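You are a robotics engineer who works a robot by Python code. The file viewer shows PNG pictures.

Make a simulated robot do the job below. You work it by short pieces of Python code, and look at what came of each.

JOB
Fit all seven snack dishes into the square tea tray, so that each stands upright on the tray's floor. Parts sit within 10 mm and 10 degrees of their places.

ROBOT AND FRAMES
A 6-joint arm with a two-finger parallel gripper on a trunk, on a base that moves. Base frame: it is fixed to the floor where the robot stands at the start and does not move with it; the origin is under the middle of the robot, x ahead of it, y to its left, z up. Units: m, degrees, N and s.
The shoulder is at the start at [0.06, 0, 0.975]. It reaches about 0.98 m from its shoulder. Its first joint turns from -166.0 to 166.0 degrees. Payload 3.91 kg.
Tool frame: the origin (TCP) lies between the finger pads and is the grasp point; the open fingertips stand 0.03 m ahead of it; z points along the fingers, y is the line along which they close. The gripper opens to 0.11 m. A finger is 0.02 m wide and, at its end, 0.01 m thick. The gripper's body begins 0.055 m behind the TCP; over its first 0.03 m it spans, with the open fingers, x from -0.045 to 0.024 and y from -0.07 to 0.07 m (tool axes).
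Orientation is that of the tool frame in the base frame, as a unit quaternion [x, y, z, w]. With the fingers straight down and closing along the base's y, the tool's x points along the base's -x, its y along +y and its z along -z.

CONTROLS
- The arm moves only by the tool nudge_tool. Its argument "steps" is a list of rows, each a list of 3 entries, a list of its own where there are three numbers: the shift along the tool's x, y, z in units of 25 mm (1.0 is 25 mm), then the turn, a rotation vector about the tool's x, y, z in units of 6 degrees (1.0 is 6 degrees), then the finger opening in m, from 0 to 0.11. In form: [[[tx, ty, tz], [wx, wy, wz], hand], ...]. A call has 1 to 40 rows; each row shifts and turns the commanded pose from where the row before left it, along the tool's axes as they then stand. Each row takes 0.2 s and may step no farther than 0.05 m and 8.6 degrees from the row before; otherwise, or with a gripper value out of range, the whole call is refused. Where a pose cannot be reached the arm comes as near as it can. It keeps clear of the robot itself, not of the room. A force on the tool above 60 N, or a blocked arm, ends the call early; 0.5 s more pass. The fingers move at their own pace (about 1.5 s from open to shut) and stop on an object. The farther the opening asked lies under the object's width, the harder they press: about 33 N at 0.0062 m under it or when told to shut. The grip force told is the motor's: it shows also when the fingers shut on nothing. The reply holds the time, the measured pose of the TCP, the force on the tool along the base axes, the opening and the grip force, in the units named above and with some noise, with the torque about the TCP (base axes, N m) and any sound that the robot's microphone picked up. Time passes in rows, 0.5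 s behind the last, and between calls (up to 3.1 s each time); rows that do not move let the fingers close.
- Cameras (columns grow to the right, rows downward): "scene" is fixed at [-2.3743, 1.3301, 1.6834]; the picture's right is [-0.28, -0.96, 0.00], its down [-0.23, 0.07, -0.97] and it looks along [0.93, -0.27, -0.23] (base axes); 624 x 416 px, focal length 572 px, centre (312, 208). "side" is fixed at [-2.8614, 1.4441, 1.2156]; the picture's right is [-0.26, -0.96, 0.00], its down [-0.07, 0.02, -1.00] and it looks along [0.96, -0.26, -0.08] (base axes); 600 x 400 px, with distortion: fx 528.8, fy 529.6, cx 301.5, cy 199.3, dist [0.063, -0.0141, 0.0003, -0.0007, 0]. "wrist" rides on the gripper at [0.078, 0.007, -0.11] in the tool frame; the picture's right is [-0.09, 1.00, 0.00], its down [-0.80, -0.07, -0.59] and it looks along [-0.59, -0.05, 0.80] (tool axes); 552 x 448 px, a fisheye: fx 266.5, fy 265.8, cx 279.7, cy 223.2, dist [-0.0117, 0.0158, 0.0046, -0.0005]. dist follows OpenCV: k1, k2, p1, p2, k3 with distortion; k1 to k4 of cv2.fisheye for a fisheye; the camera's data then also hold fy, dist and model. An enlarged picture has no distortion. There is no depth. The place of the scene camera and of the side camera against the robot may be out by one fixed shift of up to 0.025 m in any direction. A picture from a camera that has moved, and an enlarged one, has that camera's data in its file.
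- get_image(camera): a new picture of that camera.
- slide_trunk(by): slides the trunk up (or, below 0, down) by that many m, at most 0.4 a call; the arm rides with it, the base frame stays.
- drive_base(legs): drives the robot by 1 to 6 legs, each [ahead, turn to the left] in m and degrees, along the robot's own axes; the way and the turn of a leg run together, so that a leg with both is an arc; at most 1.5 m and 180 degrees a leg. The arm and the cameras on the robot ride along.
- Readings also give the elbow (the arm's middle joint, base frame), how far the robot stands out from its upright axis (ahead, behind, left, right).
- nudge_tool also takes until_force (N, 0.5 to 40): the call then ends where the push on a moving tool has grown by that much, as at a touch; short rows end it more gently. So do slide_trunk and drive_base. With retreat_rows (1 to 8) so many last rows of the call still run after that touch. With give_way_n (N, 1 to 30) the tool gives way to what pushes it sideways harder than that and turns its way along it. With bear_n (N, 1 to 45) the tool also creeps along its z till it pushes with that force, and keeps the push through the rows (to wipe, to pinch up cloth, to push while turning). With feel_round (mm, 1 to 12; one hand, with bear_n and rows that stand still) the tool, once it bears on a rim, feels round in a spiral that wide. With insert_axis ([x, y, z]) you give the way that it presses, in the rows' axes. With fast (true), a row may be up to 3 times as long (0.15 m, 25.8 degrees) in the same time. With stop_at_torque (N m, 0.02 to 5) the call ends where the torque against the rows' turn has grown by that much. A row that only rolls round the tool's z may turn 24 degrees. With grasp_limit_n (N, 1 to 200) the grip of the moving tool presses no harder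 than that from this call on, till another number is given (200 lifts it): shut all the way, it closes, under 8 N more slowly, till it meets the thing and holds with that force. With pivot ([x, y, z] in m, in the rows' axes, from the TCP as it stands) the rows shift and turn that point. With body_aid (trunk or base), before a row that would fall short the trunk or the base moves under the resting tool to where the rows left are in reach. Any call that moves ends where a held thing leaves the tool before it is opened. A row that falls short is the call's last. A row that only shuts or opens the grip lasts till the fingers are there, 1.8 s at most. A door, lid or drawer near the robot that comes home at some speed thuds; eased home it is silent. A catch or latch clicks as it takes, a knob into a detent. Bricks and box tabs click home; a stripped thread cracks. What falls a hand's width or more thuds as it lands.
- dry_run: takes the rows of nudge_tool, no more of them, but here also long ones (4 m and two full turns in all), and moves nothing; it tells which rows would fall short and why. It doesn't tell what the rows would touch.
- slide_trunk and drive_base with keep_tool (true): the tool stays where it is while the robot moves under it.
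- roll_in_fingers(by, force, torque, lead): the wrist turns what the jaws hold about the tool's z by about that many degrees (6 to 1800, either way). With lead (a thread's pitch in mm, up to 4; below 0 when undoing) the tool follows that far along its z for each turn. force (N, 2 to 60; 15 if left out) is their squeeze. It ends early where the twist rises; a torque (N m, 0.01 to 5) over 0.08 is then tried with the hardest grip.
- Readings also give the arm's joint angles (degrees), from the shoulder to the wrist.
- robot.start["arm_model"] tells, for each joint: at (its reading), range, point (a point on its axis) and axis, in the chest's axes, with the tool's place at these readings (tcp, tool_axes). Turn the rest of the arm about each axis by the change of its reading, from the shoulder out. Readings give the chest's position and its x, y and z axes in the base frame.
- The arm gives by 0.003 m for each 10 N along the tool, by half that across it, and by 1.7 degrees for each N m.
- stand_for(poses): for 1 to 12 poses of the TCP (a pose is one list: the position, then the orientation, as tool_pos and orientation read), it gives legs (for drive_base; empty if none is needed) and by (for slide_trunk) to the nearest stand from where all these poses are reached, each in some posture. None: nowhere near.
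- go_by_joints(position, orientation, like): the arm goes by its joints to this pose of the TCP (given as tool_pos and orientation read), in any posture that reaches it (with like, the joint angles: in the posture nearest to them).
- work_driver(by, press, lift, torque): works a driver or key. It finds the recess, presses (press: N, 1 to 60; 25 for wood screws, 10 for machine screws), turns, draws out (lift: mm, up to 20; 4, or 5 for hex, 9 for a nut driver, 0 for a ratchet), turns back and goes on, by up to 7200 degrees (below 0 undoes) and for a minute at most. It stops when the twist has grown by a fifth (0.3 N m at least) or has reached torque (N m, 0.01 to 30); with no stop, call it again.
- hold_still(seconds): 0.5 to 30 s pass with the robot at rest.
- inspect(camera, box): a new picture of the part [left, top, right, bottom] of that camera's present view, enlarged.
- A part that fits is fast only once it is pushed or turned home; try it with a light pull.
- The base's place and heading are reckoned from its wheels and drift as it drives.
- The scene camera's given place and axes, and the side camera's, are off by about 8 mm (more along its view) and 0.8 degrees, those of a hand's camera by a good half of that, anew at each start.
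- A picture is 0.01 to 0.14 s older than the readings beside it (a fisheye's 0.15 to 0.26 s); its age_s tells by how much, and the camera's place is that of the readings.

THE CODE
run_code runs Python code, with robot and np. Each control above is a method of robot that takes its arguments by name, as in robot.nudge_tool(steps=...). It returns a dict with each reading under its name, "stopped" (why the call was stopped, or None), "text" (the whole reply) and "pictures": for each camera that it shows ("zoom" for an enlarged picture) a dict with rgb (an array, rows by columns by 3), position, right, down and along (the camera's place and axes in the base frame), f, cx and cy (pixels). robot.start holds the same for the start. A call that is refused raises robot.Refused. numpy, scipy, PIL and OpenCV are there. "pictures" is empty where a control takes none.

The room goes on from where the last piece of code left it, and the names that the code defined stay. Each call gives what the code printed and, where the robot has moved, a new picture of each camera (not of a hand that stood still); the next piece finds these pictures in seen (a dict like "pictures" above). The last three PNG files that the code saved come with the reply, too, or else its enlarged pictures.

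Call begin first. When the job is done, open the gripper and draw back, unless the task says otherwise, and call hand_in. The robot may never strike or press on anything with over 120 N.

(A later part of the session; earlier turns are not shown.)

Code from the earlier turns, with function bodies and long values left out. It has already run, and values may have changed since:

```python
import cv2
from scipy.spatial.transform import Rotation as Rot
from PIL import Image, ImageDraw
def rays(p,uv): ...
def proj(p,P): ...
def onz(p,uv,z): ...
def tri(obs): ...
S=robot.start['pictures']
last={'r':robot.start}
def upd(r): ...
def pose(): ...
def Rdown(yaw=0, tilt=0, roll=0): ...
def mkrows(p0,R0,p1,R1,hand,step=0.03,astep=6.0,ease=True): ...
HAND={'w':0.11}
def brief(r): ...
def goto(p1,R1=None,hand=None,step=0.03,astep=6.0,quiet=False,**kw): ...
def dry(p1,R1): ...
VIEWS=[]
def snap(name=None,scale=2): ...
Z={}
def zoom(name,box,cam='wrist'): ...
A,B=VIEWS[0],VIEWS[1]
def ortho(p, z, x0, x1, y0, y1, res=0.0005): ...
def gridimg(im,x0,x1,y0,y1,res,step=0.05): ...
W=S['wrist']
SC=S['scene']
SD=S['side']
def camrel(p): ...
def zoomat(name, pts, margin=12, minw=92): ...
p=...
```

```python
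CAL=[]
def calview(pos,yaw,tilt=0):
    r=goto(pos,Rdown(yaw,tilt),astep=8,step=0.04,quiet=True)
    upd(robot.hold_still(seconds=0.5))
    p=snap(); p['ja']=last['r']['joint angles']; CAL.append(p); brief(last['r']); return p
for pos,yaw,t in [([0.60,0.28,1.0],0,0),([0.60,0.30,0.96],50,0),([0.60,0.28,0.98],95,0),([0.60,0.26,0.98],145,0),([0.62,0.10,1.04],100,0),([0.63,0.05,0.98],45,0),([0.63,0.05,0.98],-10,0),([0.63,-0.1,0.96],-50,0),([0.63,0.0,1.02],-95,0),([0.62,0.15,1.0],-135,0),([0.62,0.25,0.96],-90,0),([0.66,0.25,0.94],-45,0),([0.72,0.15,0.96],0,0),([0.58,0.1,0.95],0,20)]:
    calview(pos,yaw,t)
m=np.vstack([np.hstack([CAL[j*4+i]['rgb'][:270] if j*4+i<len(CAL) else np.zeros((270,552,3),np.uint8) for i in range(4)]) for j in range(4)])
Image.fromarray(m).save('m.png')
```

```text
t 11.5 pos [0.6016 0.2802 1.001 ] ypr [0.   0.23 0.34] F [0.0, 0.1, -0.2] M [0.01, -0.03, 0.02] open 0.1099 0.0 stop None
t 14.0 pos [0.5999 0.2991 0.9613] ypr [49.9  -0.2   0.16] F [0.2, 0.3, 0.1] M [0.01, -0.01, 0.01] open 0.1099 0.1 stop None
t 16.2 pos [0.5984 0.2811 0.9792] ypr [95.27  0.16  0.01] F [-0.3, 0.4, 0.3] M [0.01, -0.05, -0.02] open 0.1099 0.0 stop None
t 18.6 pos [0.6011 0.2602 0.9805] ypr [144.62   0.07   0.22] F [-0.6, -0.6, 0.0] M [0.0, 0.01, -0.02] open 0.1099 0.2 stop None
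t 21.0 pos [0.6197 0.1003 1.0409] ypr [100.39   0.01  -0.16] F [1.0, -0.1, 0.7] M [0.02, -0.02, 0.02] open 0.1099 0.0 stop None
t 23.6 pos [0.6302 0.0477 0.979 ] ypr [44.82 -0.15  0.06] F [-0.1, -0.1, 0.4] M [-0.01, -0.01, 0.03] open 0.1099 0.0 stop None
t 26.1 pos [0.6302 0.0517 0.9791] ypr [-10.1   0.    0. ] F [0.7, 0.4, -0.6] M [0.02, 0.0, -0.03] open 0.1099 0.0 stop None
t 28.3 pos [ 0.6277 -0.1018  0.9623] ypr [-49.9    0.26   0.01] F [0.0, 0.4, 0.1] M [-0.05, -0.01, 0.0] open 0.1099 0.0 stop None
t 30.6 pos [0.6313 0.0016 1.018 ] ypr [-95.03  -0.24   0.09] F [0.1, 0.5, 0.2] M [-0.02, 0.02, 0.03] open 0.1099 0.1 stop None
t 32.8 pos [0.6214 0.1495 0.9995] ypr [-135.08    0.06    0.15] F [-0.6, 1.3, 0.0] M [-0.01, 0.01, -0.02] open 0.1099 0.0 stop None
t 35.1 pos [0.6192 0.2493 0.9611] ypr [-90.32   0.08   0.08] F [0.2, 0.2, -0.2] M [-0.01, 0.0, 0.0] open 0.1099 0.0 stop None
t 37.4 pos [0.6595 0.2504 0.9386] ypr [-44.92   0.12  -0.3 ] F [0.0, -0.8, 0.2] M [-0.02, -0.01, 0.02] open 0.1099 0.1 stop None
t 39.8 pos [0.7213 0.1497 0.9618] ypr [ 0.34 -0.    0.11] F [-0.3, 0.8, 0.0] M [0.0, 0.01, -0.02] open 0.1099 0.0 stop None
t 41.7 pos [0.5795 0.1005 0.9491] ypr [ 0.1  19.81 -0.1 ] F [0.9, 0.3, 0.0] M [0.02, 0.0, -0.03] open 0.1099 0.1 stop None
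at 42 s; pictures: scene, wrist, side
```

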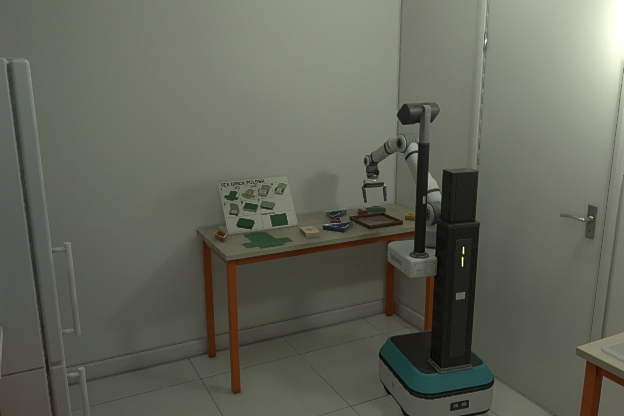

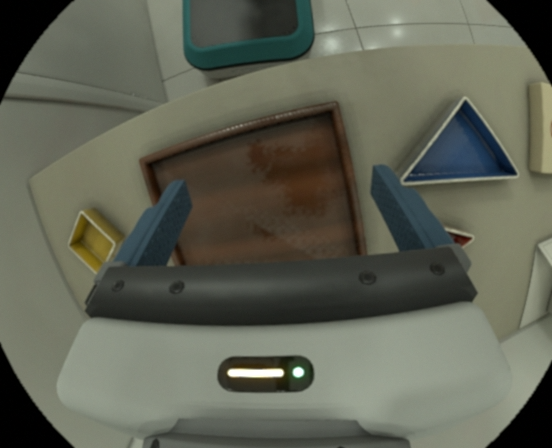

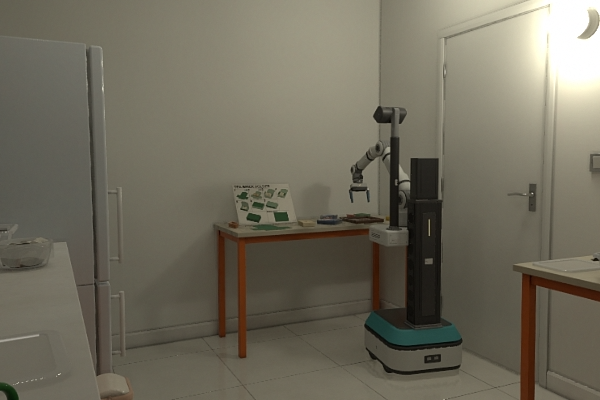

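View /workdir/runs/start0/m.png

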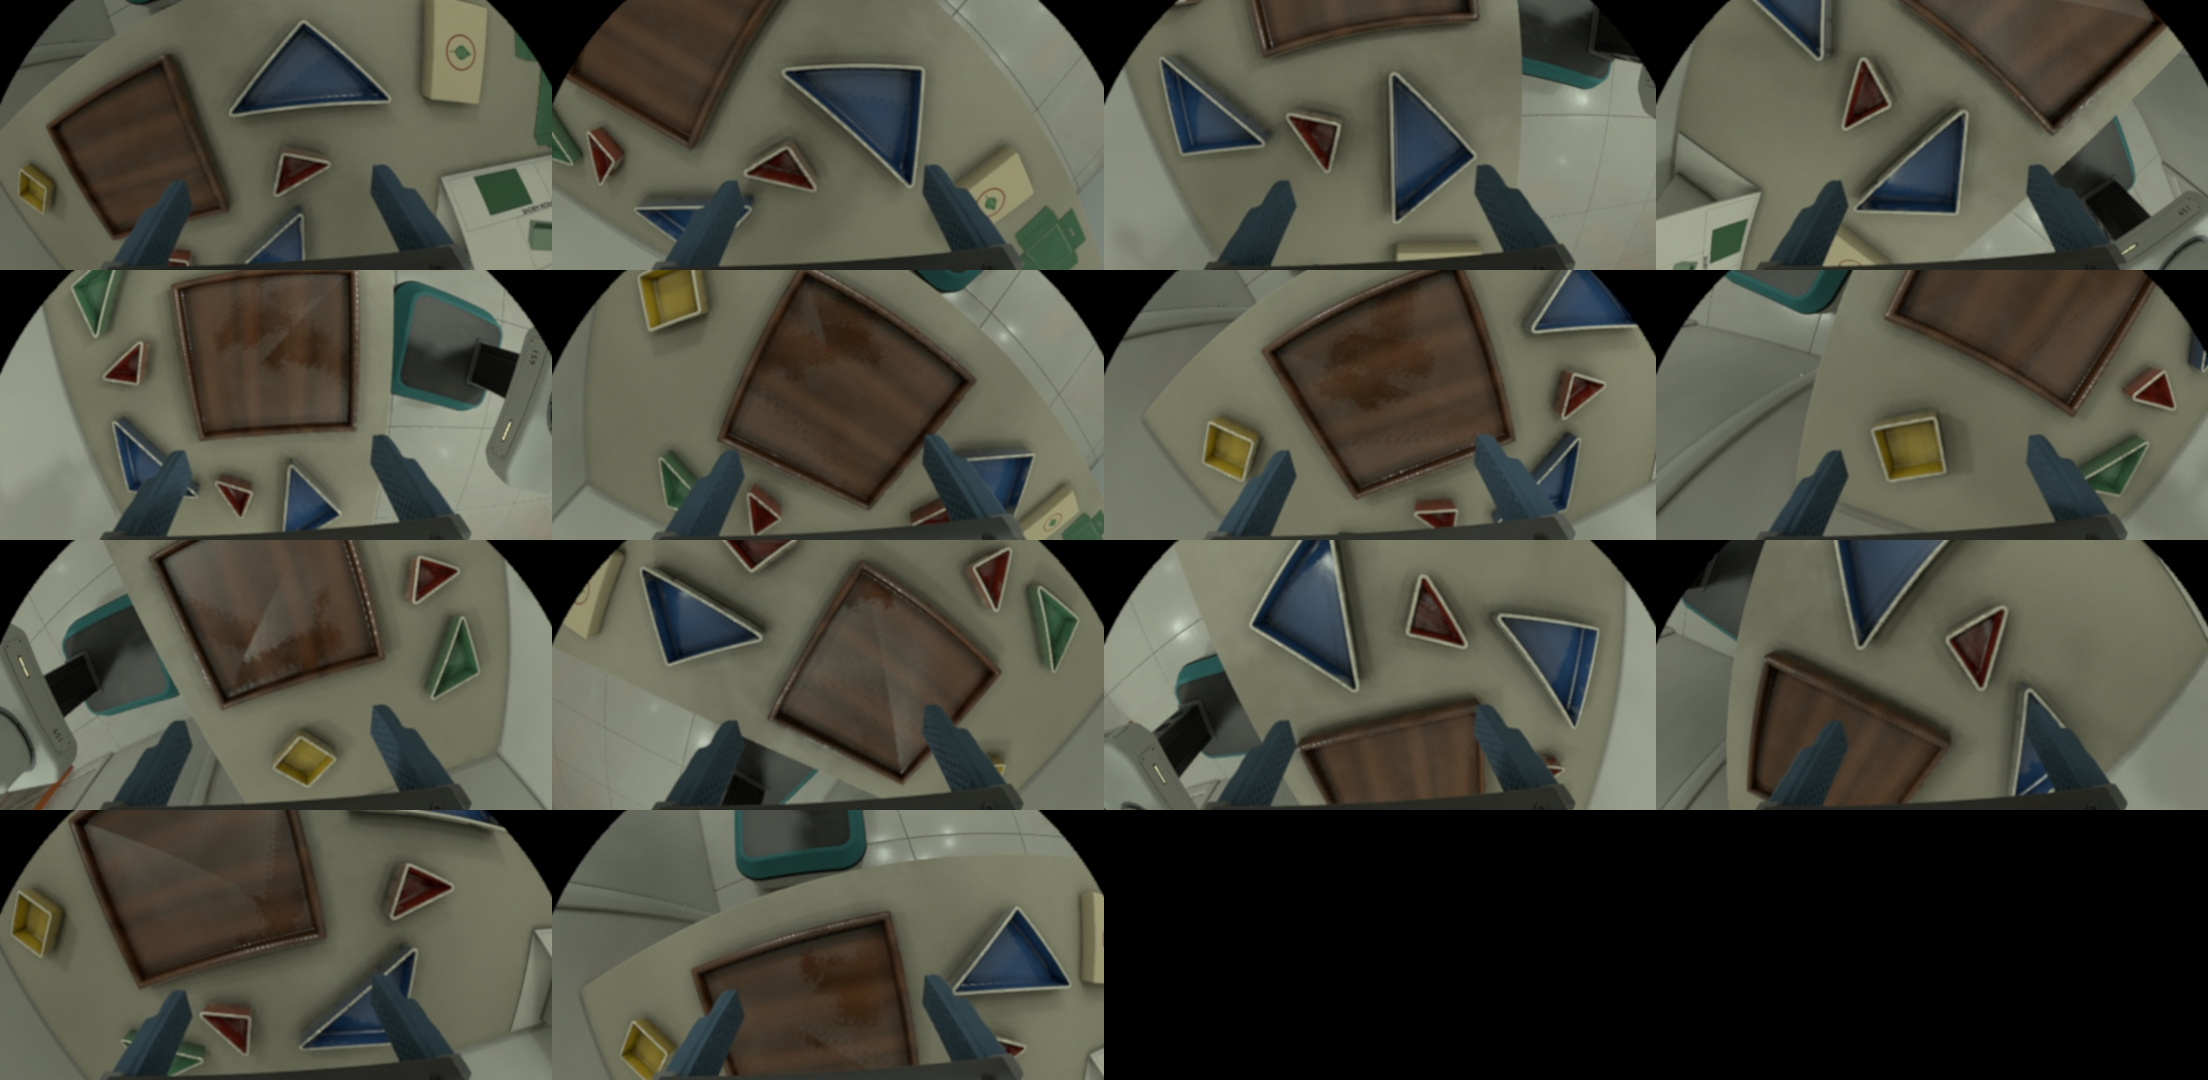

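```python
from scipy.optimize import least_squares
from scipy.ndimage import map_coordinates
# mask of the gripper in the fisheye picture (open fingers)
def mkmask(open_=True):
    m=np.zeros((448,552),np.uint8)
    cv2.circle(m,(280,223),285,1,-1)
    cv2.fillPoly(m,[np.array([(0,448),(40,330),(80,290),(100,258),(280,255),(465,238),(490,290),(552,448)])],0)
    if open_:
        cv2.fillPoly(m,[np.array([(105,265),(140,205),(170,175),(190,175),(198,207),(172,270)])],0)
        cv2.fillPoly(m,[np.array([(366,195),(368,160),(392,160),(420,185),(462,245),(395,260)])],0)
    m[:4]=0;m[:,:4]=0;m[:,-4:]=0
    return m
MASK=mkmask()
def white(p):
    if 'wh' not in p: p['wh']=p['rgb'].astype(float).mean(2)
    return p['wh']
MOUNT={'x':np.zeros(6)}
def corr(p,x=None,dv=None):
    x=MOUNT['x'] if x is None else x
    M=np.array([p['right'],p['down'],p['along']])
    U,_,Vt=np.linalg.svd(M);M=U@Vt
    q=dict(p); q['position']=p['position']+x[:3]@M
    M2=Rot.from_rotvec(x[3:6]).as_matrix()@M
    if dv is not None:
        q['position']=q['position']+dv[:3]; M2=M2@Rot.from_rotvec(dv[3:]).as_matrix().T
    q['right'],q['down'],q['along']=M2
    return q
def ridge(p,P0,P1,srch=0.006,n=None,mask=None,trim=0.008,minc=12):
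    # find the white ridge near the 3D segment; returns uv points
    L=np.linalg.norm(P1-P0);d=(P1-P0)/L;nn=np.array([-d[1],d[0],0])
    n=n or max(4,int(L/0.005))
    ts=np.linspace(trim,L-trim,n);os_=np.arange(-srch,srch+1e-9,0.0002)
    out=[];W=white(p)
    for t in ts:
        P=P0+d*t+os_[:,None]*nn
        uv=proj(p,P)
        if (uv<2).any() or (uv[:,0]>W.shape[1]-3).any() or (uv[:,1]>W.shape[0]-3).any():continue
        if mask is not None and not mask[uv[:,1].round().astype(int),uv[:,0].round().astype(int)].all():continue
        v=np.mean([map_coordinates(W,proj(p,P+d*e)[:,::-1].T,order=1) for e in (-0.001,0,0.001)],0)
        i=v.argmax()
        if i<4 or i>len(v)-5:continue
        base=max(v[:i].min(),v[i:].min())
        if v[i]-base<minc:continue
        th=base+0.5*(v[i]-base)
        a=i
        while v[a]>th:a-=1
        b=i
        while v[b]>th:b+=1
        w=v[a:b+1]-th;w[w<0]=0
        o=(os_[a:b+1]*w).sum()/w.sum()
        out.append(proj(p,P0+d*t+o*nn)[0])
    return np.array(out).reshape(-1,2)
zr=0.807
def o2w(pts,p):  # from ortho map pixels at z=.79 to z=zr
    P=np.array([[1.05-v*0.0008,0.55-u*0.0008,0.79] for u,v in pts]); return onz(p,proj(p,P),zr)[:,:2]
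POLY=dict(blue1=o2w([(153,586),(280,705),(399,575)],A),red1=o2w([(249,490),(323,514),(344,438)],B),blue2=o2w([(302,217),(302,394),(479,221)],B),red2=o2w([(572,215),(554,292),(632,305)],B),green=o2w([(654,208),(811,263),(760,155)],B),yellow=o2w([(858,523),(920,585),(983,523),(920,461)],B))
def fitall(views,POLY,zr,x,srch,perview=None,fixmount=False,fixz=False,verbose=True,dvs=None):
    names=list(POLY);obs=[]
    if dvs is None:dvs=np.zeros((len(views),6))
    for vi,p in enumerate(views):
        white(p);q=corr(p,x,dvs[vi])
        for k in names:
            V=POLY[k]
            for e in range(len(V)):
                uv=ridge(q,np.r_[V[e],zr],np.r_[V[(e+1)%len(V)],zr],srch,mask=p.get('mask',MASK if p.get('model') else None))
                if len(uv)>=3:
                    cam=dict(p);cam['right'],cam['down'],cam['along']=np.eye(3)
                    obs.append((vi,k,e,rays(cam,uv)))
    off=np.cumsum([0]+[POLY[k].size for k in names])
    def unpack(v):
        PP={k:v[off[i]:off[i+1]].reshape(-1,2) for i,k in enumerate(names)}
        o=off[-1]
        return PP,(zr if fixz else v[o]),(x if fixmount else v[o+1:o+7]),(v[o+7:].reshape(-1,6) if perview else np.zeros((len(views),6)))
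    def res(v,split=False):
        PP,z,xx,dv=unpack(v);Q=[corr(p,xx,dv[i]) for i,p in enumerate(views)];R=[]
        for vi,k,e,dc in obs:
            q=Q[vi];d=dc@np.array([q['right'],q['down'],q['along']]);o=q['position']
            a=np.r_[PP[k][e],z];b=np.r_[PP[k][(e+1)%len(PP[k])],z]
            n=np.cross(a-o,b-o);n/=np.linalg.norm(n)
            R.append(d@n*266)
        if split:return R
        if perview:R.append((dv/np.array([perview[0]]*3+[perview[1]]*3)).ravel()*0.5)
        return np.concatenate(R)
    v0=np.r_[np.concatenate([POLY[k].ravel() for k in names]),zr,x,dvs.ravel() if perview else []]
    s=least_squares(res,v0,loss='soft_l1',f_scale=0.5,x_scale=0.001,max_nfev=25)
    PP,z,xx,dv=unpack(s.x);R=res(s.x,True)
    if verbose:print('n',sum(map(len,R)),'rms px',np.sqrt(np.mean(np.concatenate(R)**2)),'med',np.median(np.abs(np.concatenate(R))),'z',z,'mount',xx[:3]*1000,np.degrees(xx[3:]))
    return PP,z,xx,dv
x=np.zeros(6)
for s in (0.012,0.008,0.005):
    POLY,zr,x,dv=fitall(CAL+[A,B],POLY,zr,x,s)
for k,V in POLY.items(): print(k,V.round(4).tolist(),np.linalg.norm(V-np.roll(V,-1,0),axis=1))
```

```text
n 2504 rms px 1.4259106607545735 med 0.33953125704598486 z 0.8076587723097386 mount [ 0.5511 -0.2297  4.8753] [ 0.618  -0.0083  0.0269]
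n 2863 rms px 0.49249011845154705 med 0.32125532102851745 z 0.8079166996714707 mount [ 0.5158 -0.1272  4.9032] [ 0.6236 -0.025   0.0424]
n 2931 rms px 0.4758545207632862 med 0.31868435134242573 z 0.8080944677848634 mount [ 0.4943 -0.0464  4.7412] [ 0.6291 -0.0243  0.0388]
blue1 [[0.5858, 0.4177], [0.4917, 0.3158], [0.5936, 0.2219]] [0.1387 0.1385 0.196 ]
red1 [[0.6645, 0.3445], [0.6463, 0.2814], [0.709, 0.2639]] [0.0656 0.0651 0.0921]
blue2 [[0.8725, 0.3], [0.7338, 0.3012], [0.8709, 0.1609]] [0.1387 0.1961 0.139 ]
red2 [[0.8801, 0.0963], [0.8157, 0.1093], [0.8029, 0.0442]] [0.0656 0.0664 0.0931]
green [[0.8801, 0.0386], [0.8335, -0.0895], [0.9211, -0.0487]] [0.1363 0.0966 0.0965]
yellow [[0.6404, -0.12], [0.5918, -0.1678], [0.6405, -0.2169], [0.6885, -0.1682]] [0.0682 0.0691 0.0683 0.0681]
at 42 s; pictures: none, as the robot has not moved
```

```python
import time
t0=time.time()
P2,z2,x2,dv=fitall(CAL,POLY,zr,x,0.005,perview=(0.001,np.radians(0.2)))
print(time.time()-t0)
for p,d in zip(CAL,dv):
    c,M=camrel(p)
    print(np.round(d[:3]*1000,2),np.round(np.degrees(d[3:]),2),' tool-implied - cam', np.round((p['tp']+p['tR'].apply([0.078,0.007,-0.11])-p['position'])*1000,2))
for k,V in P2.items(): print(k,V.round(4).tolist(),np.linalg.norm(V-np.roll(V,-1,0),axis=1))
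print(np.mean([camrel(p)[0] for p in CAL],0),np.mean([camrel(p)[1] for p in CAL],0))
```

```text
n 2502 rms px 0.14141863639890373 med 0.07162155093709585 z 0.8072494743995574 mount [1.0388 0.6554 5.0836] [0.4441 0.1053 0.0152]
28.034940004348755
[0.26 0.44 0.72] [0.04 0.03 0.1 ]  tool-implied - cam [0.84 0.14 0.15]
[ 0.23 -0.64 -0.02] [-0.02  0.02  0.01]  tool-implied - cam [ 0.39 -1.35 -0.45]
[-0.29 -0.34 -0.12] [0.04 0.04 0.03]  tool-implied - cam [-1.92  0.2  -0.58]
[0.22 0.33 0.59] [0.11 0.01 0.03]  tool-implied - cam [-0.33  1.55  0.12]
[-0.32  0.1   1.2 ] [-0.17  0.22 -0.06]  tool-implied - cam [-0.83 -0.21  0.4 ]
[0.49 1.77 0.22] [-0.14  0.07 -0.06]  tool-implied - cam [-0.88  0.9  -0.5 ]
[-1.85  0.01  0.12] [-0.   -0.02  0.03]  tool-implied - cam [-2.46  0.87  0.1 ]
[ 0.26  0.8  -0.75] [-0.15  0.06 -0.03]  tool-implied - cam [-1.08  0.49  0.85]
[ 0.37 -1.47 -0.33] [-0.16 -0.04  0.04]  tool-implied - cam [-0.33 -0.94 -0.52]
[-0.14  0.13 -0.07] [ 0.   -0.   -0.13]  tool-implied - cam [ 0.28  0.04 -0.9 ]
[-0.    0.13  0.3 ] [ 0.02  0.09 -0.09]  tool-implied - cam [-1.91 -1.2   1.32]
[-0.18  0.32 -0.55] [0.04 0.02 0.03]  tool-implied - cam [-1.61 -0.53 -1.17]
[ 0.03 -0.39 -1.23] [-0.02 -0.11  0.04]  tool-implied - cam [-0.64 -1.19 -0.49]
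[ 0.01 -1.38 -0.09] [0.03 0.06 0.02]  tool-implied - cam [-0.52 -1.37 -0.69]
blue1 [[0.5859, 0.4185], [0.4912, 0.3163], [0.5933, 0.2221]] [0.1393 0.1389 0.1966]
red1 [[0.6646, 0.3449], [0.6463, 0.2818], [0.7091, 0.2638]] [0.0657 0.0653 0.0925]
blue2 [[0.8725, 0.2997], [0.734, 0.3015], [0.8709, 0.1601]] [0.1385 0.1969 0.1396]
red2 [[0.8805, 0.0954], [0.8157, 0.1085], [0.8031, 0.0441]] [0.0661 0.0656 0.0928]
green [[0.88, 0.0377], [0.8335, -0.0906], [0.9209, -0.0493]] [0.1365 0.0967 0.0962]
yellow [[0.6402, -0.1203], [0.5912, -0.1686], [0.6401, -0.2178], [0.6883, -0.1685]] [0.0688 0.0694 0.069  0.0681]
[ 0.0779  0.0073 -0.1102] [[-0.0876  0.9962 -0.0003]
 [-0.801  -0.0706 -0.5945]
 [-0.5922 -0.0518  0.8041]]
at 42 s; pictures: none, as the robot has not moved
```

```python
MOUNT['x']=x2.copy(); ZR=z2; POLY0=P2
for z in (0.77,0.78):
    E=onz(corr(Z['a1']),[(0,216),(218,134),(552,10)],z); print(E, np.degrees(np.arctan2(E[0,0]-E[2,0],E[2,1]-E[0,1])))
r=goto([0.50,0.20,0.87],Rdown(10,0))
p=snap()
pc=zoomat('d1',[[0.593,0.222,0.81],[0.54,0.16,0.77],[0.6,0.17,0.77]],margin=20)
pc=zoom('d2',[170,100,380,260])
```

```text
[[ 0.5017 -0.1573  0.77  ]
 [ 0.4685  0.0304  0.77  ]
 [ 0.429   0.2582  0.77  ]] 9.930842149431047
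[[ 0.5018 -0.1504  0.78  ]
 [ 0.4695  0.0324  0.78  ]
 [ 0.4309  0.2543  0.78  ]] 9.930842149431049
t 43.3 pos [0.4988 0.2004 0.8685] ypr [9.52 0.1  0.12] F [-0.6, 0.8, -0.2] M [0.0, 0.0, -0.04] open 0.1099 0.0 stop None
at 43 s; pictures: scene, wrist, side, 086_zoom.png, 087_zoom.png
```

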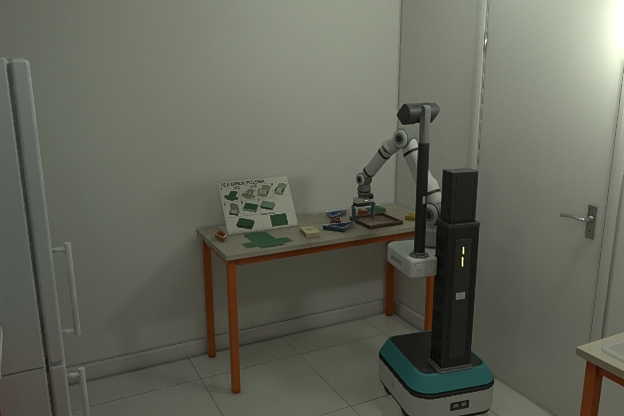

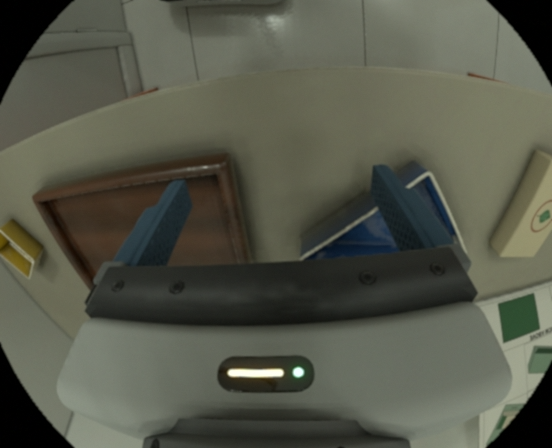

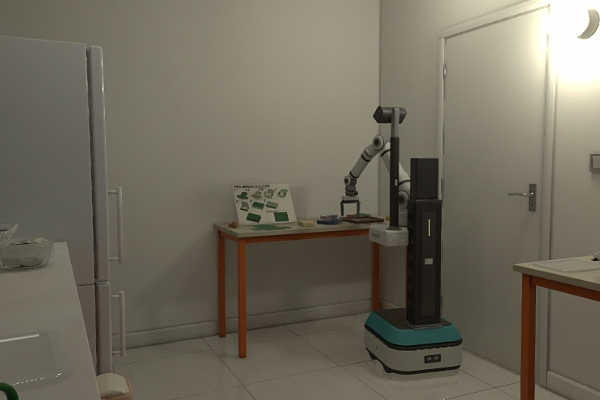

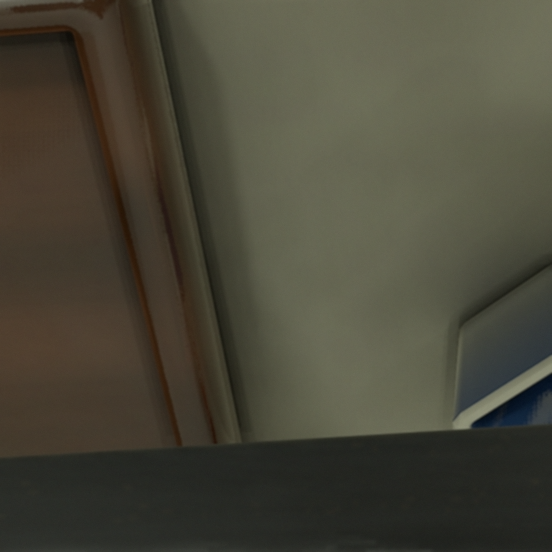

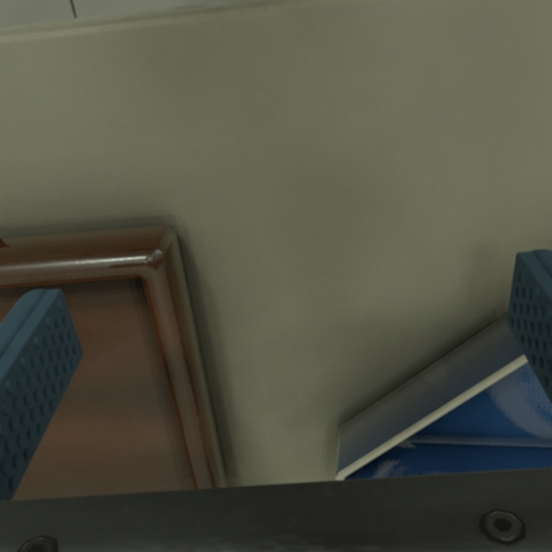

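```python
r=goto([0.48,0.18,1.0],Rdown(10,0))
r=goto([0.33,-0.08,1.10],Rdown(-10,0))
r=upd(robot.drive_base(legs=[[0,86]])); print(r['text'])
```

```text
t 44.9 pos [0.4811 0.1784 1.0023] ypr [10.1  -0.02  0.23] F [-0.2, -0.8, 0.2] M [0.01, 0.03, -0.02] open 0.1099 0.0 stop None
t 47.7 pos [ 0.3317 -0.0782  1.0986] ypr [-9.98 -0.02 -0.23] F [-0.3, -0.6, -0.3] M [-0.02, 0.0, 0.0] open 0.1099 0.2 stop None
clock: 52.2
tool_pos: [0.1037, 0.3201, 1.0985]
orientation: [-0.604, 0.797, -0.002, 0.002]
force: [0.9, -0.9, 0.6]
moment: [-0.02, 0.0, -0.01]
opening: 0.1099
finger_force: 0.0
joint angles: [15.7, -17.5, 0.0, 123.2, -0.3, 74.3, -5.7]
elbow: [-0.0332, -0.0178, 1.3697]
trunk travel left (down, up): [-0.4, 0.21]
robot x, y, heading: [-0.0074, -0.0018, 84.6]
stands out: [0.38, 0.26, 0.264, 0.263]
chest position: [-0.0067, -0.001, 0.9739]
chest axes: [[0.103, 0.9947, -0.0001], [-0.9947, 0.103, 0.0001], [0.0001, 0.0001, 1.0]]
at 52 s; pictures: scene, wrist, side
```

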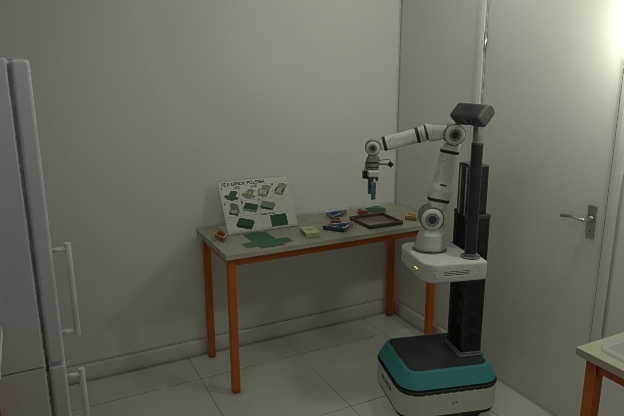

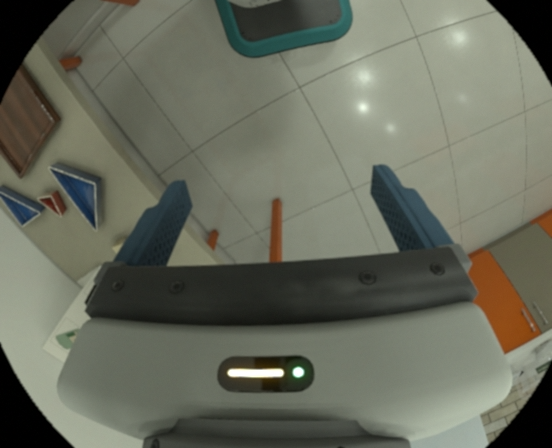

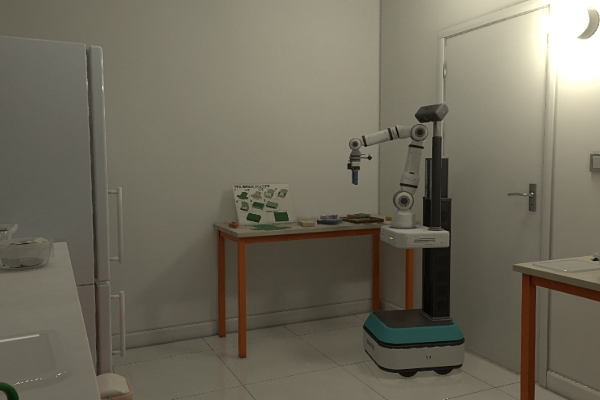

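```python
r=upd(robot.drive_base(legs=[[0.6,0],[0,15.5]])); print(r['text'])
```

```text
clock: 57.5
tool_pos: [0.0658, 0.9508, 1.0986]
orientation: [-0.707, 0.708, -0.002, 0.003]
force: [0.4, -0.3, -0.8]
moment: [0.02, -0.04, -0.02]
opening: 0.1099
finger_force: 0.0
joint angles: [15.7, -17.5, 0.0, 123.2, -0.3, 74.2, -5.7]
elbow: [0.028, 0.5868, 1.3691]
trunk travel left (down, up): [-0.4, 0.21]
robot x, y, heading: [0.0463, 0.6099, 99.9]
stands out: [0.379, 0.26, 0.264, 0.263]
chest position: [0.0461, 0.609, 0.9749]
chest axes: [[-0.172, 0.9851, 0.0004], [-0.9851, -0.172, -0.0002], [-0.0001, -0.0004, 1.0]]
at 58 s; pictures: scene, wrist, side
```

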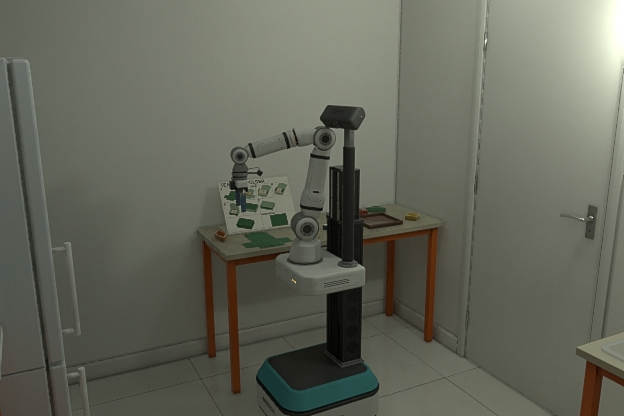

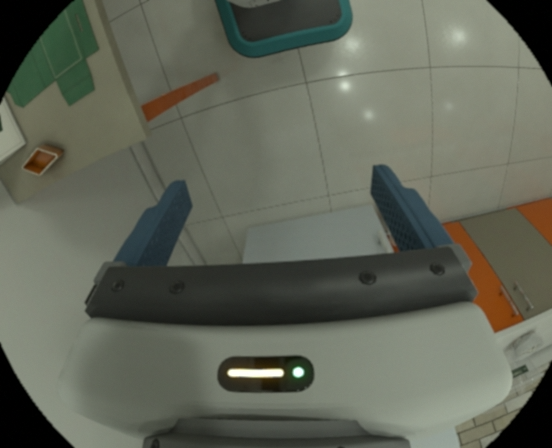

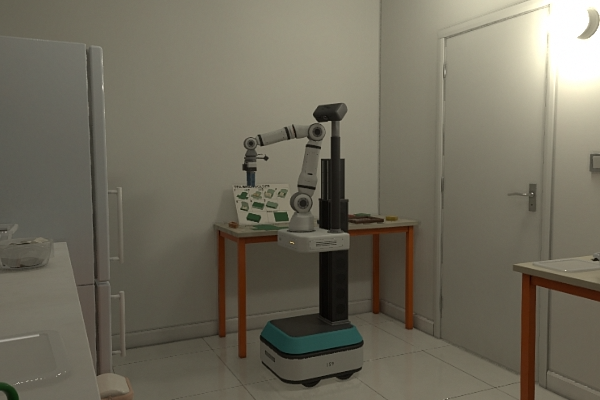

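```python
p=snap()
print(onz(corr(p),[(40,161),(148,137)],ZR))
r=goto([0.35,0.96,1.10],Rdown(50,0))
r=goto([0.55,0.97,1.02],Rdown(10,0))
p=snap('v1.png')
```

```text
[[0.5885 0.965  0.8072]
 [0.2915 0.9772 0.8072]]
t 58.2 pos [0.0965 0.9533 1.0985] ypr [85.87  0.08  0.08] F [0.2, 0.1, 0.1] M [0.01, 0.0, 0.01] open 0.1099 0.0 stop None
t 58.5 pos [0.096  0.953  1.0986] ypr [85.87 -0.09 -0.24] F [0.2, -0.6, 0.5] M [0.0, -0.04, -0.01] open 0.1099 0.0 stop None
at 59 s; pictures: scene, wrist, side, v1.png
```

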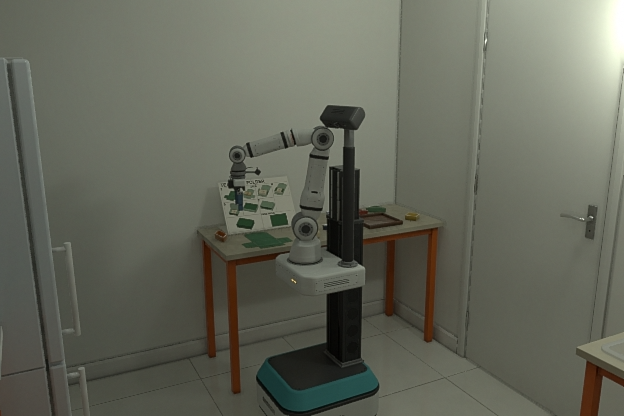

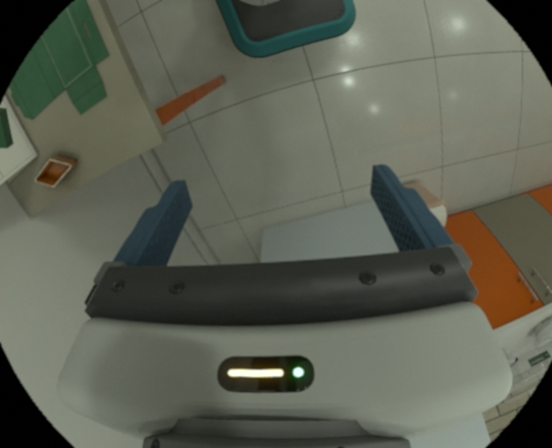

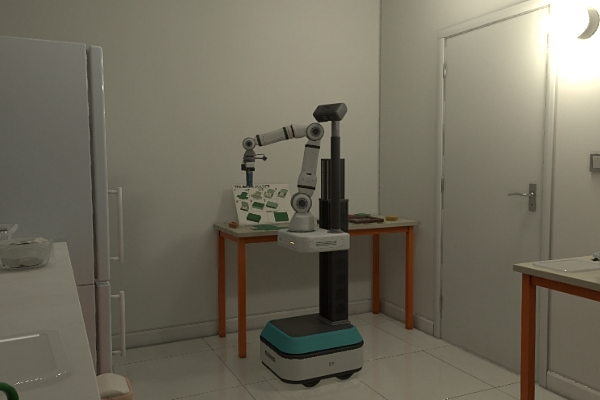

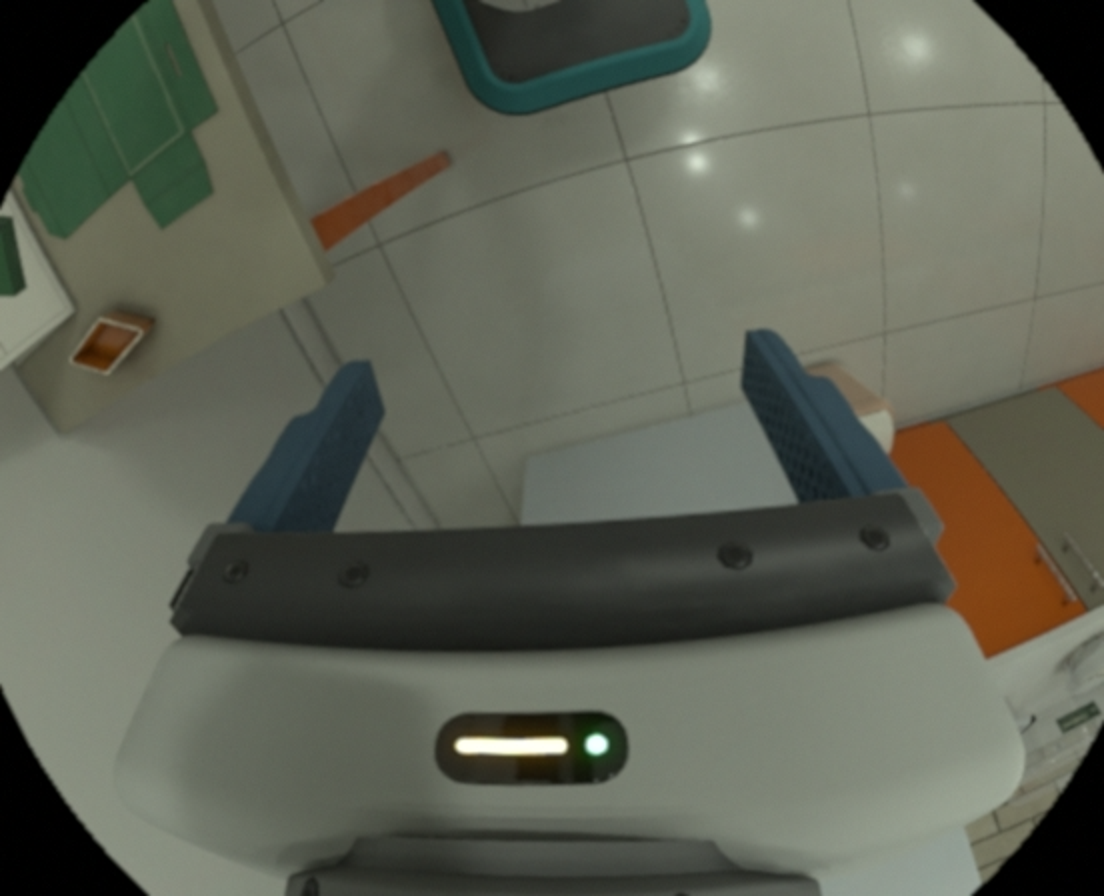

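```python
print(r['text']); print(r.keys())
dry([0.35,0.96,1.10],Rdown(50,0))
dry([0.55,0.97,1.02],Rdown(10,0))
```

```text
clock: 58.5
tool_pos: [0.096, 0.953, 1.0986]
orientation: [-0.681, 0.732, -0.001, 0.002]
force: [0.2, -0.6, 0.5]
moment: [0.0, -0.04, -0.01]
opening: 0.1099
finger_force: 0.0
joint angles: [21.7, -16.5, 0.0, 122.5, -0.2, 73.9, -7.7]
elbow: [0.0185, 0.5948, 1.3702]
out of reach, approached as far as the arm can: row 1 (row 1: the arm would meet the robot's body; short by 0.014 m and 2.0 degrees)
joints allow a turn about the tool's z of: [180.0, -160.0]
trunk travel left (down, up): [-0.4, 0.21]
robot x, y, heading: [0.0463, 0.6098, 99.9]
stands out: [0.379, 0.26, 0.264, 0.263]
chest position: [0.0462, 0.6093, 0.9748]
chest axes: [[-0.1721, 0.9851, 0.0], [-0.9851, -0.1721, 0.0], [0.0, 0.0, 1.0]]
dict_keys(['stopped', 'text', 'clock', 'tool_pos', 'orientation', 'force', 'moment', 'opening', 'finger_force', 'joint angles', 'elbow', 'out of reach, approached as far as the arm can', "joints allow a turn about the tool's z of", 'trunk travel left (down, up)', 'robot x, y, heading', 'stands out', 'chest position', 'chest axes', 'pictures'])
would fall short: row 1, 2, 3 (row 1: the arm would meet the robot's body; short by 0.021 m and 3.0 degrees; another posture of the arm reaches the last pose; with body_aid the robot looks for a place from which the rows are in reach)
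would fall short: row 1, 2 (row 1: the arm would meet the robot's body; short by 0.023 m and 4.0 degrees; another posture of the arm reaches the last pose; with body_aid the robot looks for a place from which the rows are in reach)
at 59 s; pictures: scene, wrist, side
```

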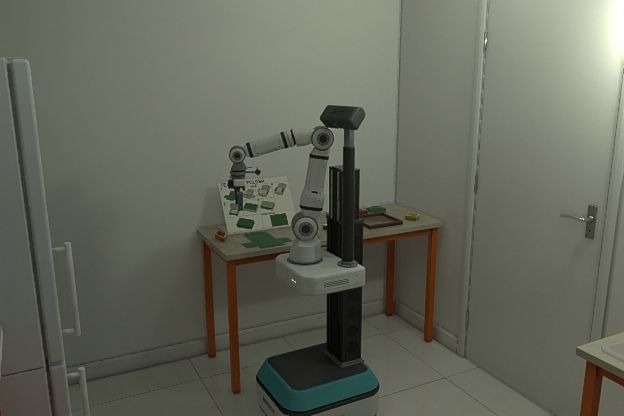

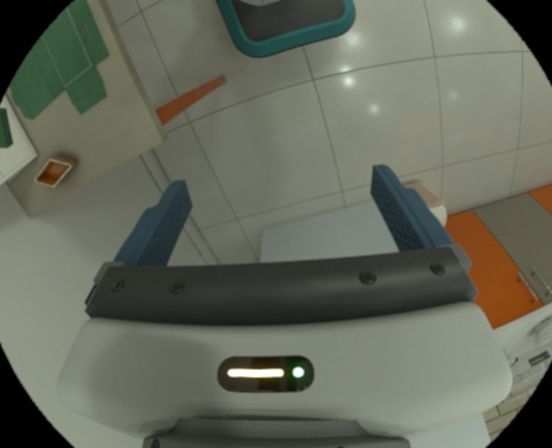

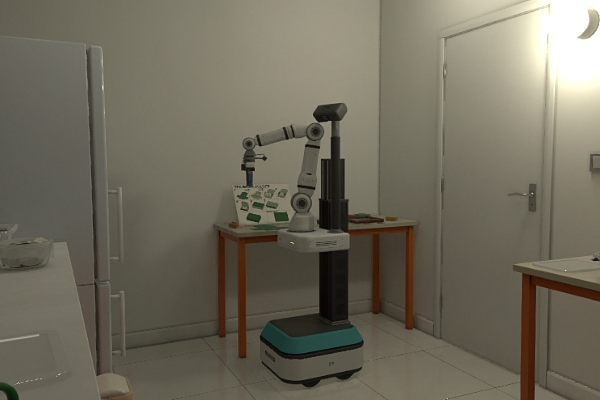

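```python
class Halt(Exception):pass
def chk(r):
    for k in r:
        if 'out of reach' in k: print(k,r[k]); raise Halt(k)
    for l in r['text'].split('\n'):
        if 'sound' in l or 'heard' in l: print(l)
def goto(p1,R1=None,hand=None,step=0.03,astep=6.0,quiet=False,**kw):
    p0,R0=pose()
    if R1 is None:R1=R0
    if hand is not None: HAND['w']=hand
    rows=mkrows(p0,R0,p1,R1,HAND['w'],step,astep)
    for i in range(0,len(rows),40):
        r=upd(robot.nudge_tool(steps=rows[i:i+40],**kw)); chk(r)
        if r['stopped']: break
    if not quiet or r['stopped']: brief(r)
    if r['stopped'] and 'until_force' not in kw: raise Halt(r['stopped'])
    return r
print('fridge foot',onz(corr(p),[(263,228),(370,203)],0.0))
dry([0.11,1.08,1.10],Rdown(85,0))
r=goto([0.11,1.08,1.10],Rdown(85,0))
r=goto([0.35,1.0,1.10],Rdown(50,0))
r=goto([0.55,0.98,1.02],Rdown(10,0))
p=snap('v1.png')
```

```text
fridge foot [[ 0.333   1.7956  0.    ]
 [-0.2863  1.7149  0.    ]]
every row is in reach
t 60.3 pos [0.1099 1.078  1.0992] ypr [85.06  0.08 -0.08] F [-0.5, 0.1, 0.2] M [-0.04, 0.0, 0.01] open 0.1099 0.1 stop None
t 62.8 pos [0.3504 0.999  1.1023] ypr [49.69  0.06  0.15] F [-1.5, 0.5, -0.6] M [0.02, -0.01, 0.01] open 0.1099 0.1 stop None
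t 65.1 pos [0.5513 0.9793 1.0186] ypr [10.1   0.02 -0.23] F [-0.5, 0.1, -0.2] M [0.01, -0.01, -0.03] open 0.1099 0.0 stop None
at 65 s; pictures: scene, wrist, side, v1.png
```

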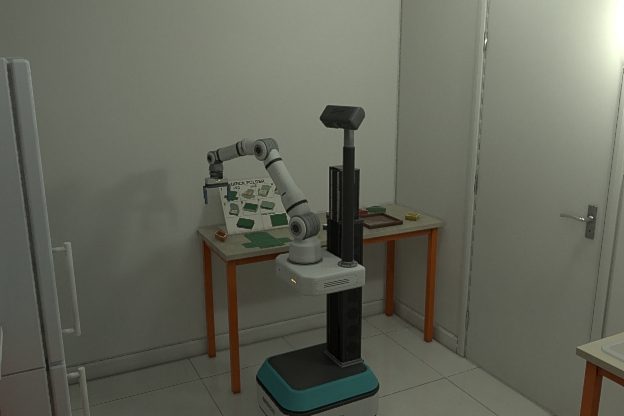

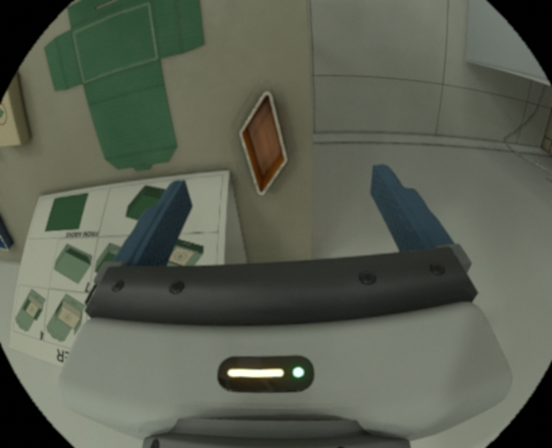

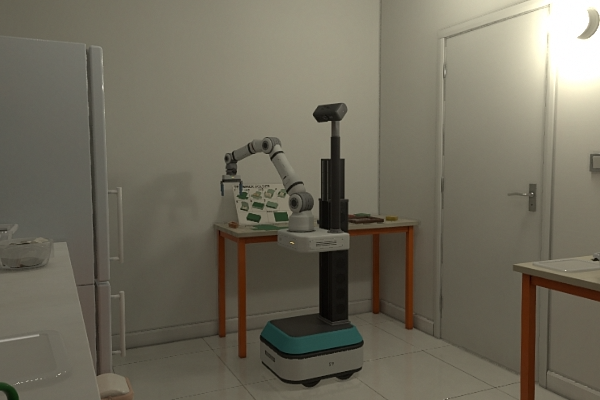

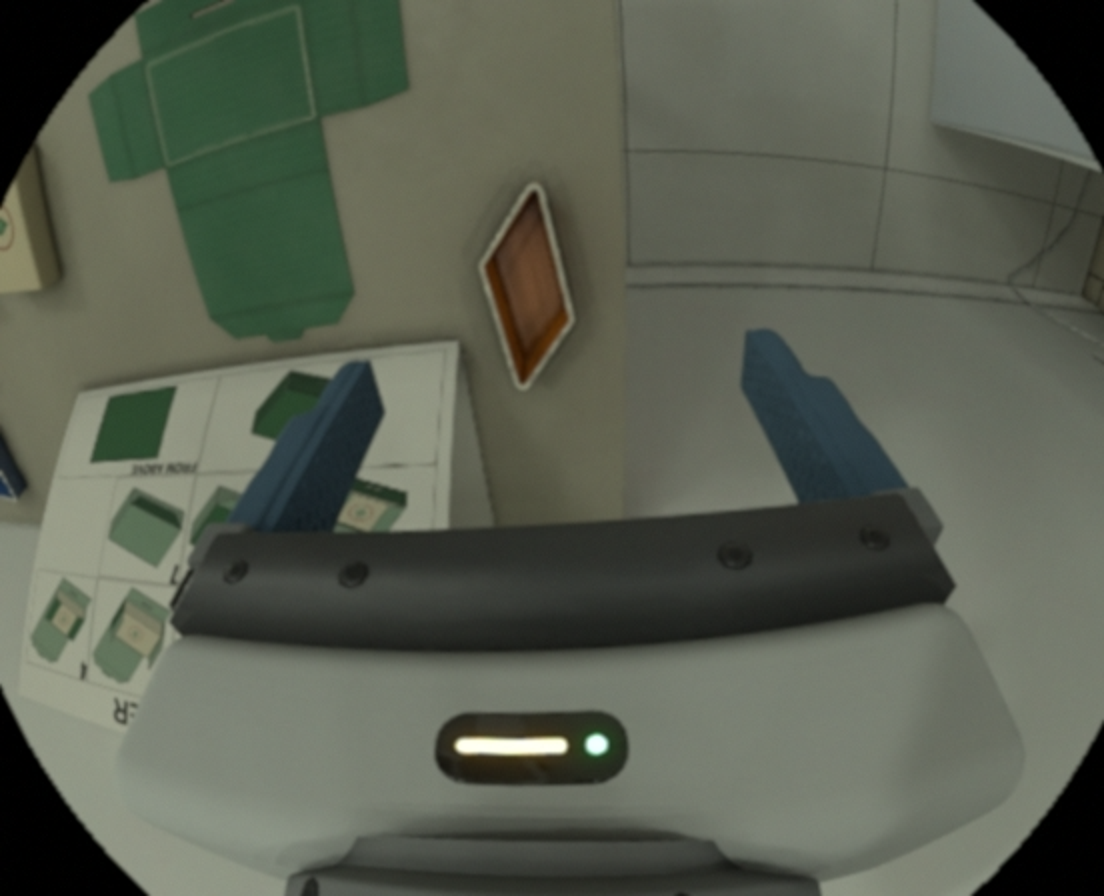

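```python
q=corr(p)
O=onz(q,[(268,92),(240.5,132),(261.5,194),(286.5,160)],ZR)[:,:2]; print(O)
print('sign corner',onz(q,[(229,172),(40,196)],0.775))
vs=[p]
def view(pos,yaw,tilt=0,hand=None):
    goto(pos,Rdown(yaw,tilt),astep=8,step=0.035,quiet=True,hand=hand)
    upd(robot.hold_still(seconds=0.5))
    return snap()
vs.append(view([0.56,0.98,0.94],10))
vs.append(view([0.55,0.98,0.94],-25))
vs.append(view([0.57,0.98,0.92],25))
PO={'orange':O}
for s in (0.008,0.005):
    PO,z,_,_=fitall(vs,PO,ZR,MOUNT['x'],s,fixmount=True)
V=PO['orange'];print(V,np.linalg.norm(V-np.roll(V,-1,0),axis=1))
E=np.roll(V,-1,0)-V;print(np.degrees(np.arctan2(E[:,1],E[:,0])))
pz=zoomat('or',np.c_[V,np.full(4,ZR)])
```

```text
[[0.5266 0.9642]
 [0.5795 0.9339]
 [0.6677 0.9651]
 [0.6133 0.9944]]
sign corner [[0.653  0.914  0.775 ]
 [0.7159 0.4903 0.775 ]]
n 240 rms px 0.6314654660747214 med 0.22387637593028675 z 0.8012653919250103 mount [1.0388 0.6554 5.0836] [0.4441 0.1053 0.0152]
n 250 rms px 0.6329582997779261 med 0.238871990209263 z 0.8013621753612103 mount [1.0388 0.6554 5.0836] [0.4441 0.1053 0.0152]
[[0.5197 0.9648]
 [0.5807 0.9335]
 [0.6757 0.9641]
 [0.6145 0.9953]] [0.0686 0.0997 0.0687 0.0995]
[ -27.2271   17.8785  152.9555 -162.1666]
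at 71 s; pictures: scene, wrist, side, 119_zoom.png
```

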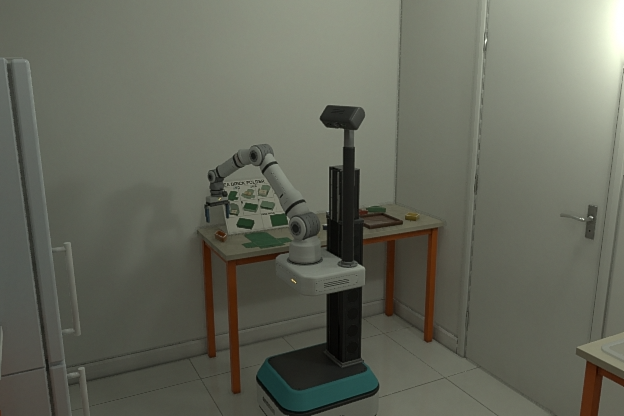

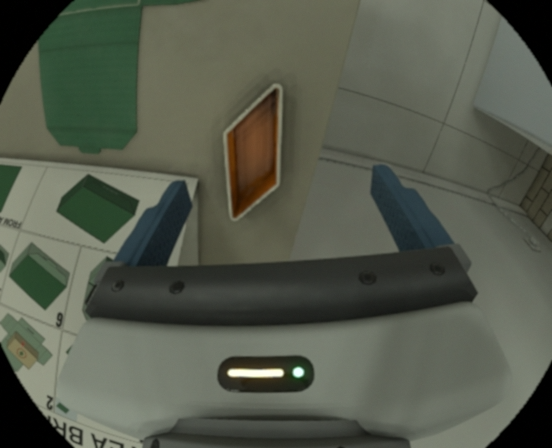

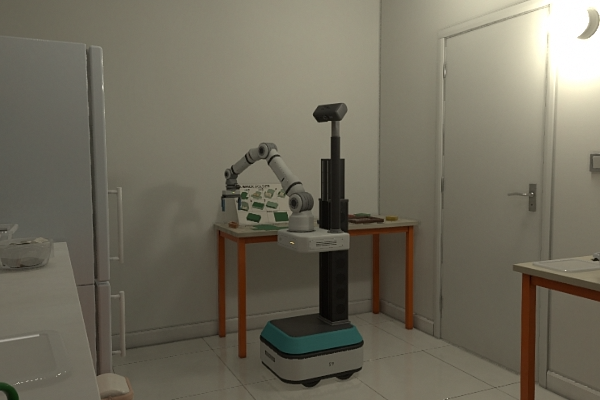

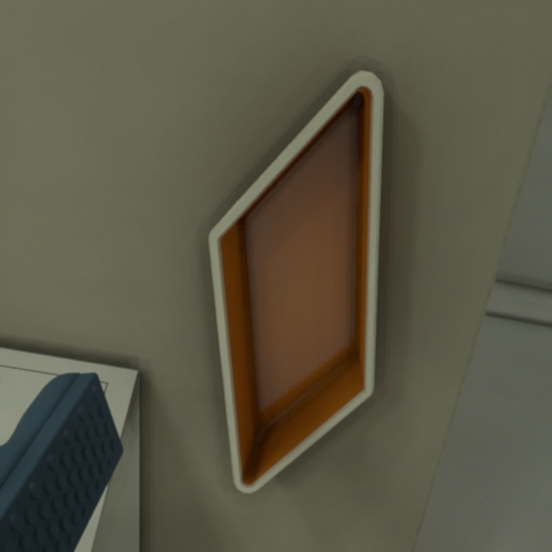

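```python
PO,z,_,_=fitall(vs,PO,ZR,MOUNT['x'],0.005,fixmount=True,fixz=True)
V=PO['orange'];print(V,np.linalg.norm(V-np.roll(V,-1,0),axis=1))
c=V.mean(0);print(c)
goto([c[0],c[1],0.88],Rdown(17.9),hand=0.075)
r=goto([c[0],c[1],0.820],Rdown(17.9),step=0.01,until_force=5)
p=snap('v1.png')
```

```text
n 246 rms px 0.8349175690897713 med 0.3091948760261551 z 0.8072494743995574 mount [1.0388 0.6554 5.0836] [0.4441 0.1053 0.0152]
[[0.5187 0.9651]
 [0.5783 0.9345]
 [0.6711 0.9644]
 [0.6112 0.9948]] [0.0669 0.0975 0.0671 0.0971]
[0.5948 0.9647]
t 72.5 pos [0.5962 0.9641 0.8798] ypr [18.19  0.19 -0.43] F [0.2, 0.8, 0.0] M [0.02, 0.01, 0.01] open 0.0749 0.2 stop None
t 75.4 pos [0.5961 0.9651 0.8193] ypr [18.19 -0.11 -0.02] F [0.2, 0.1, 0.1] M [0.0, 0.0, 0.02] open 0.0749 0.1 stop None
at 75 s; pictures: scene, wrist, side, v1.png
```

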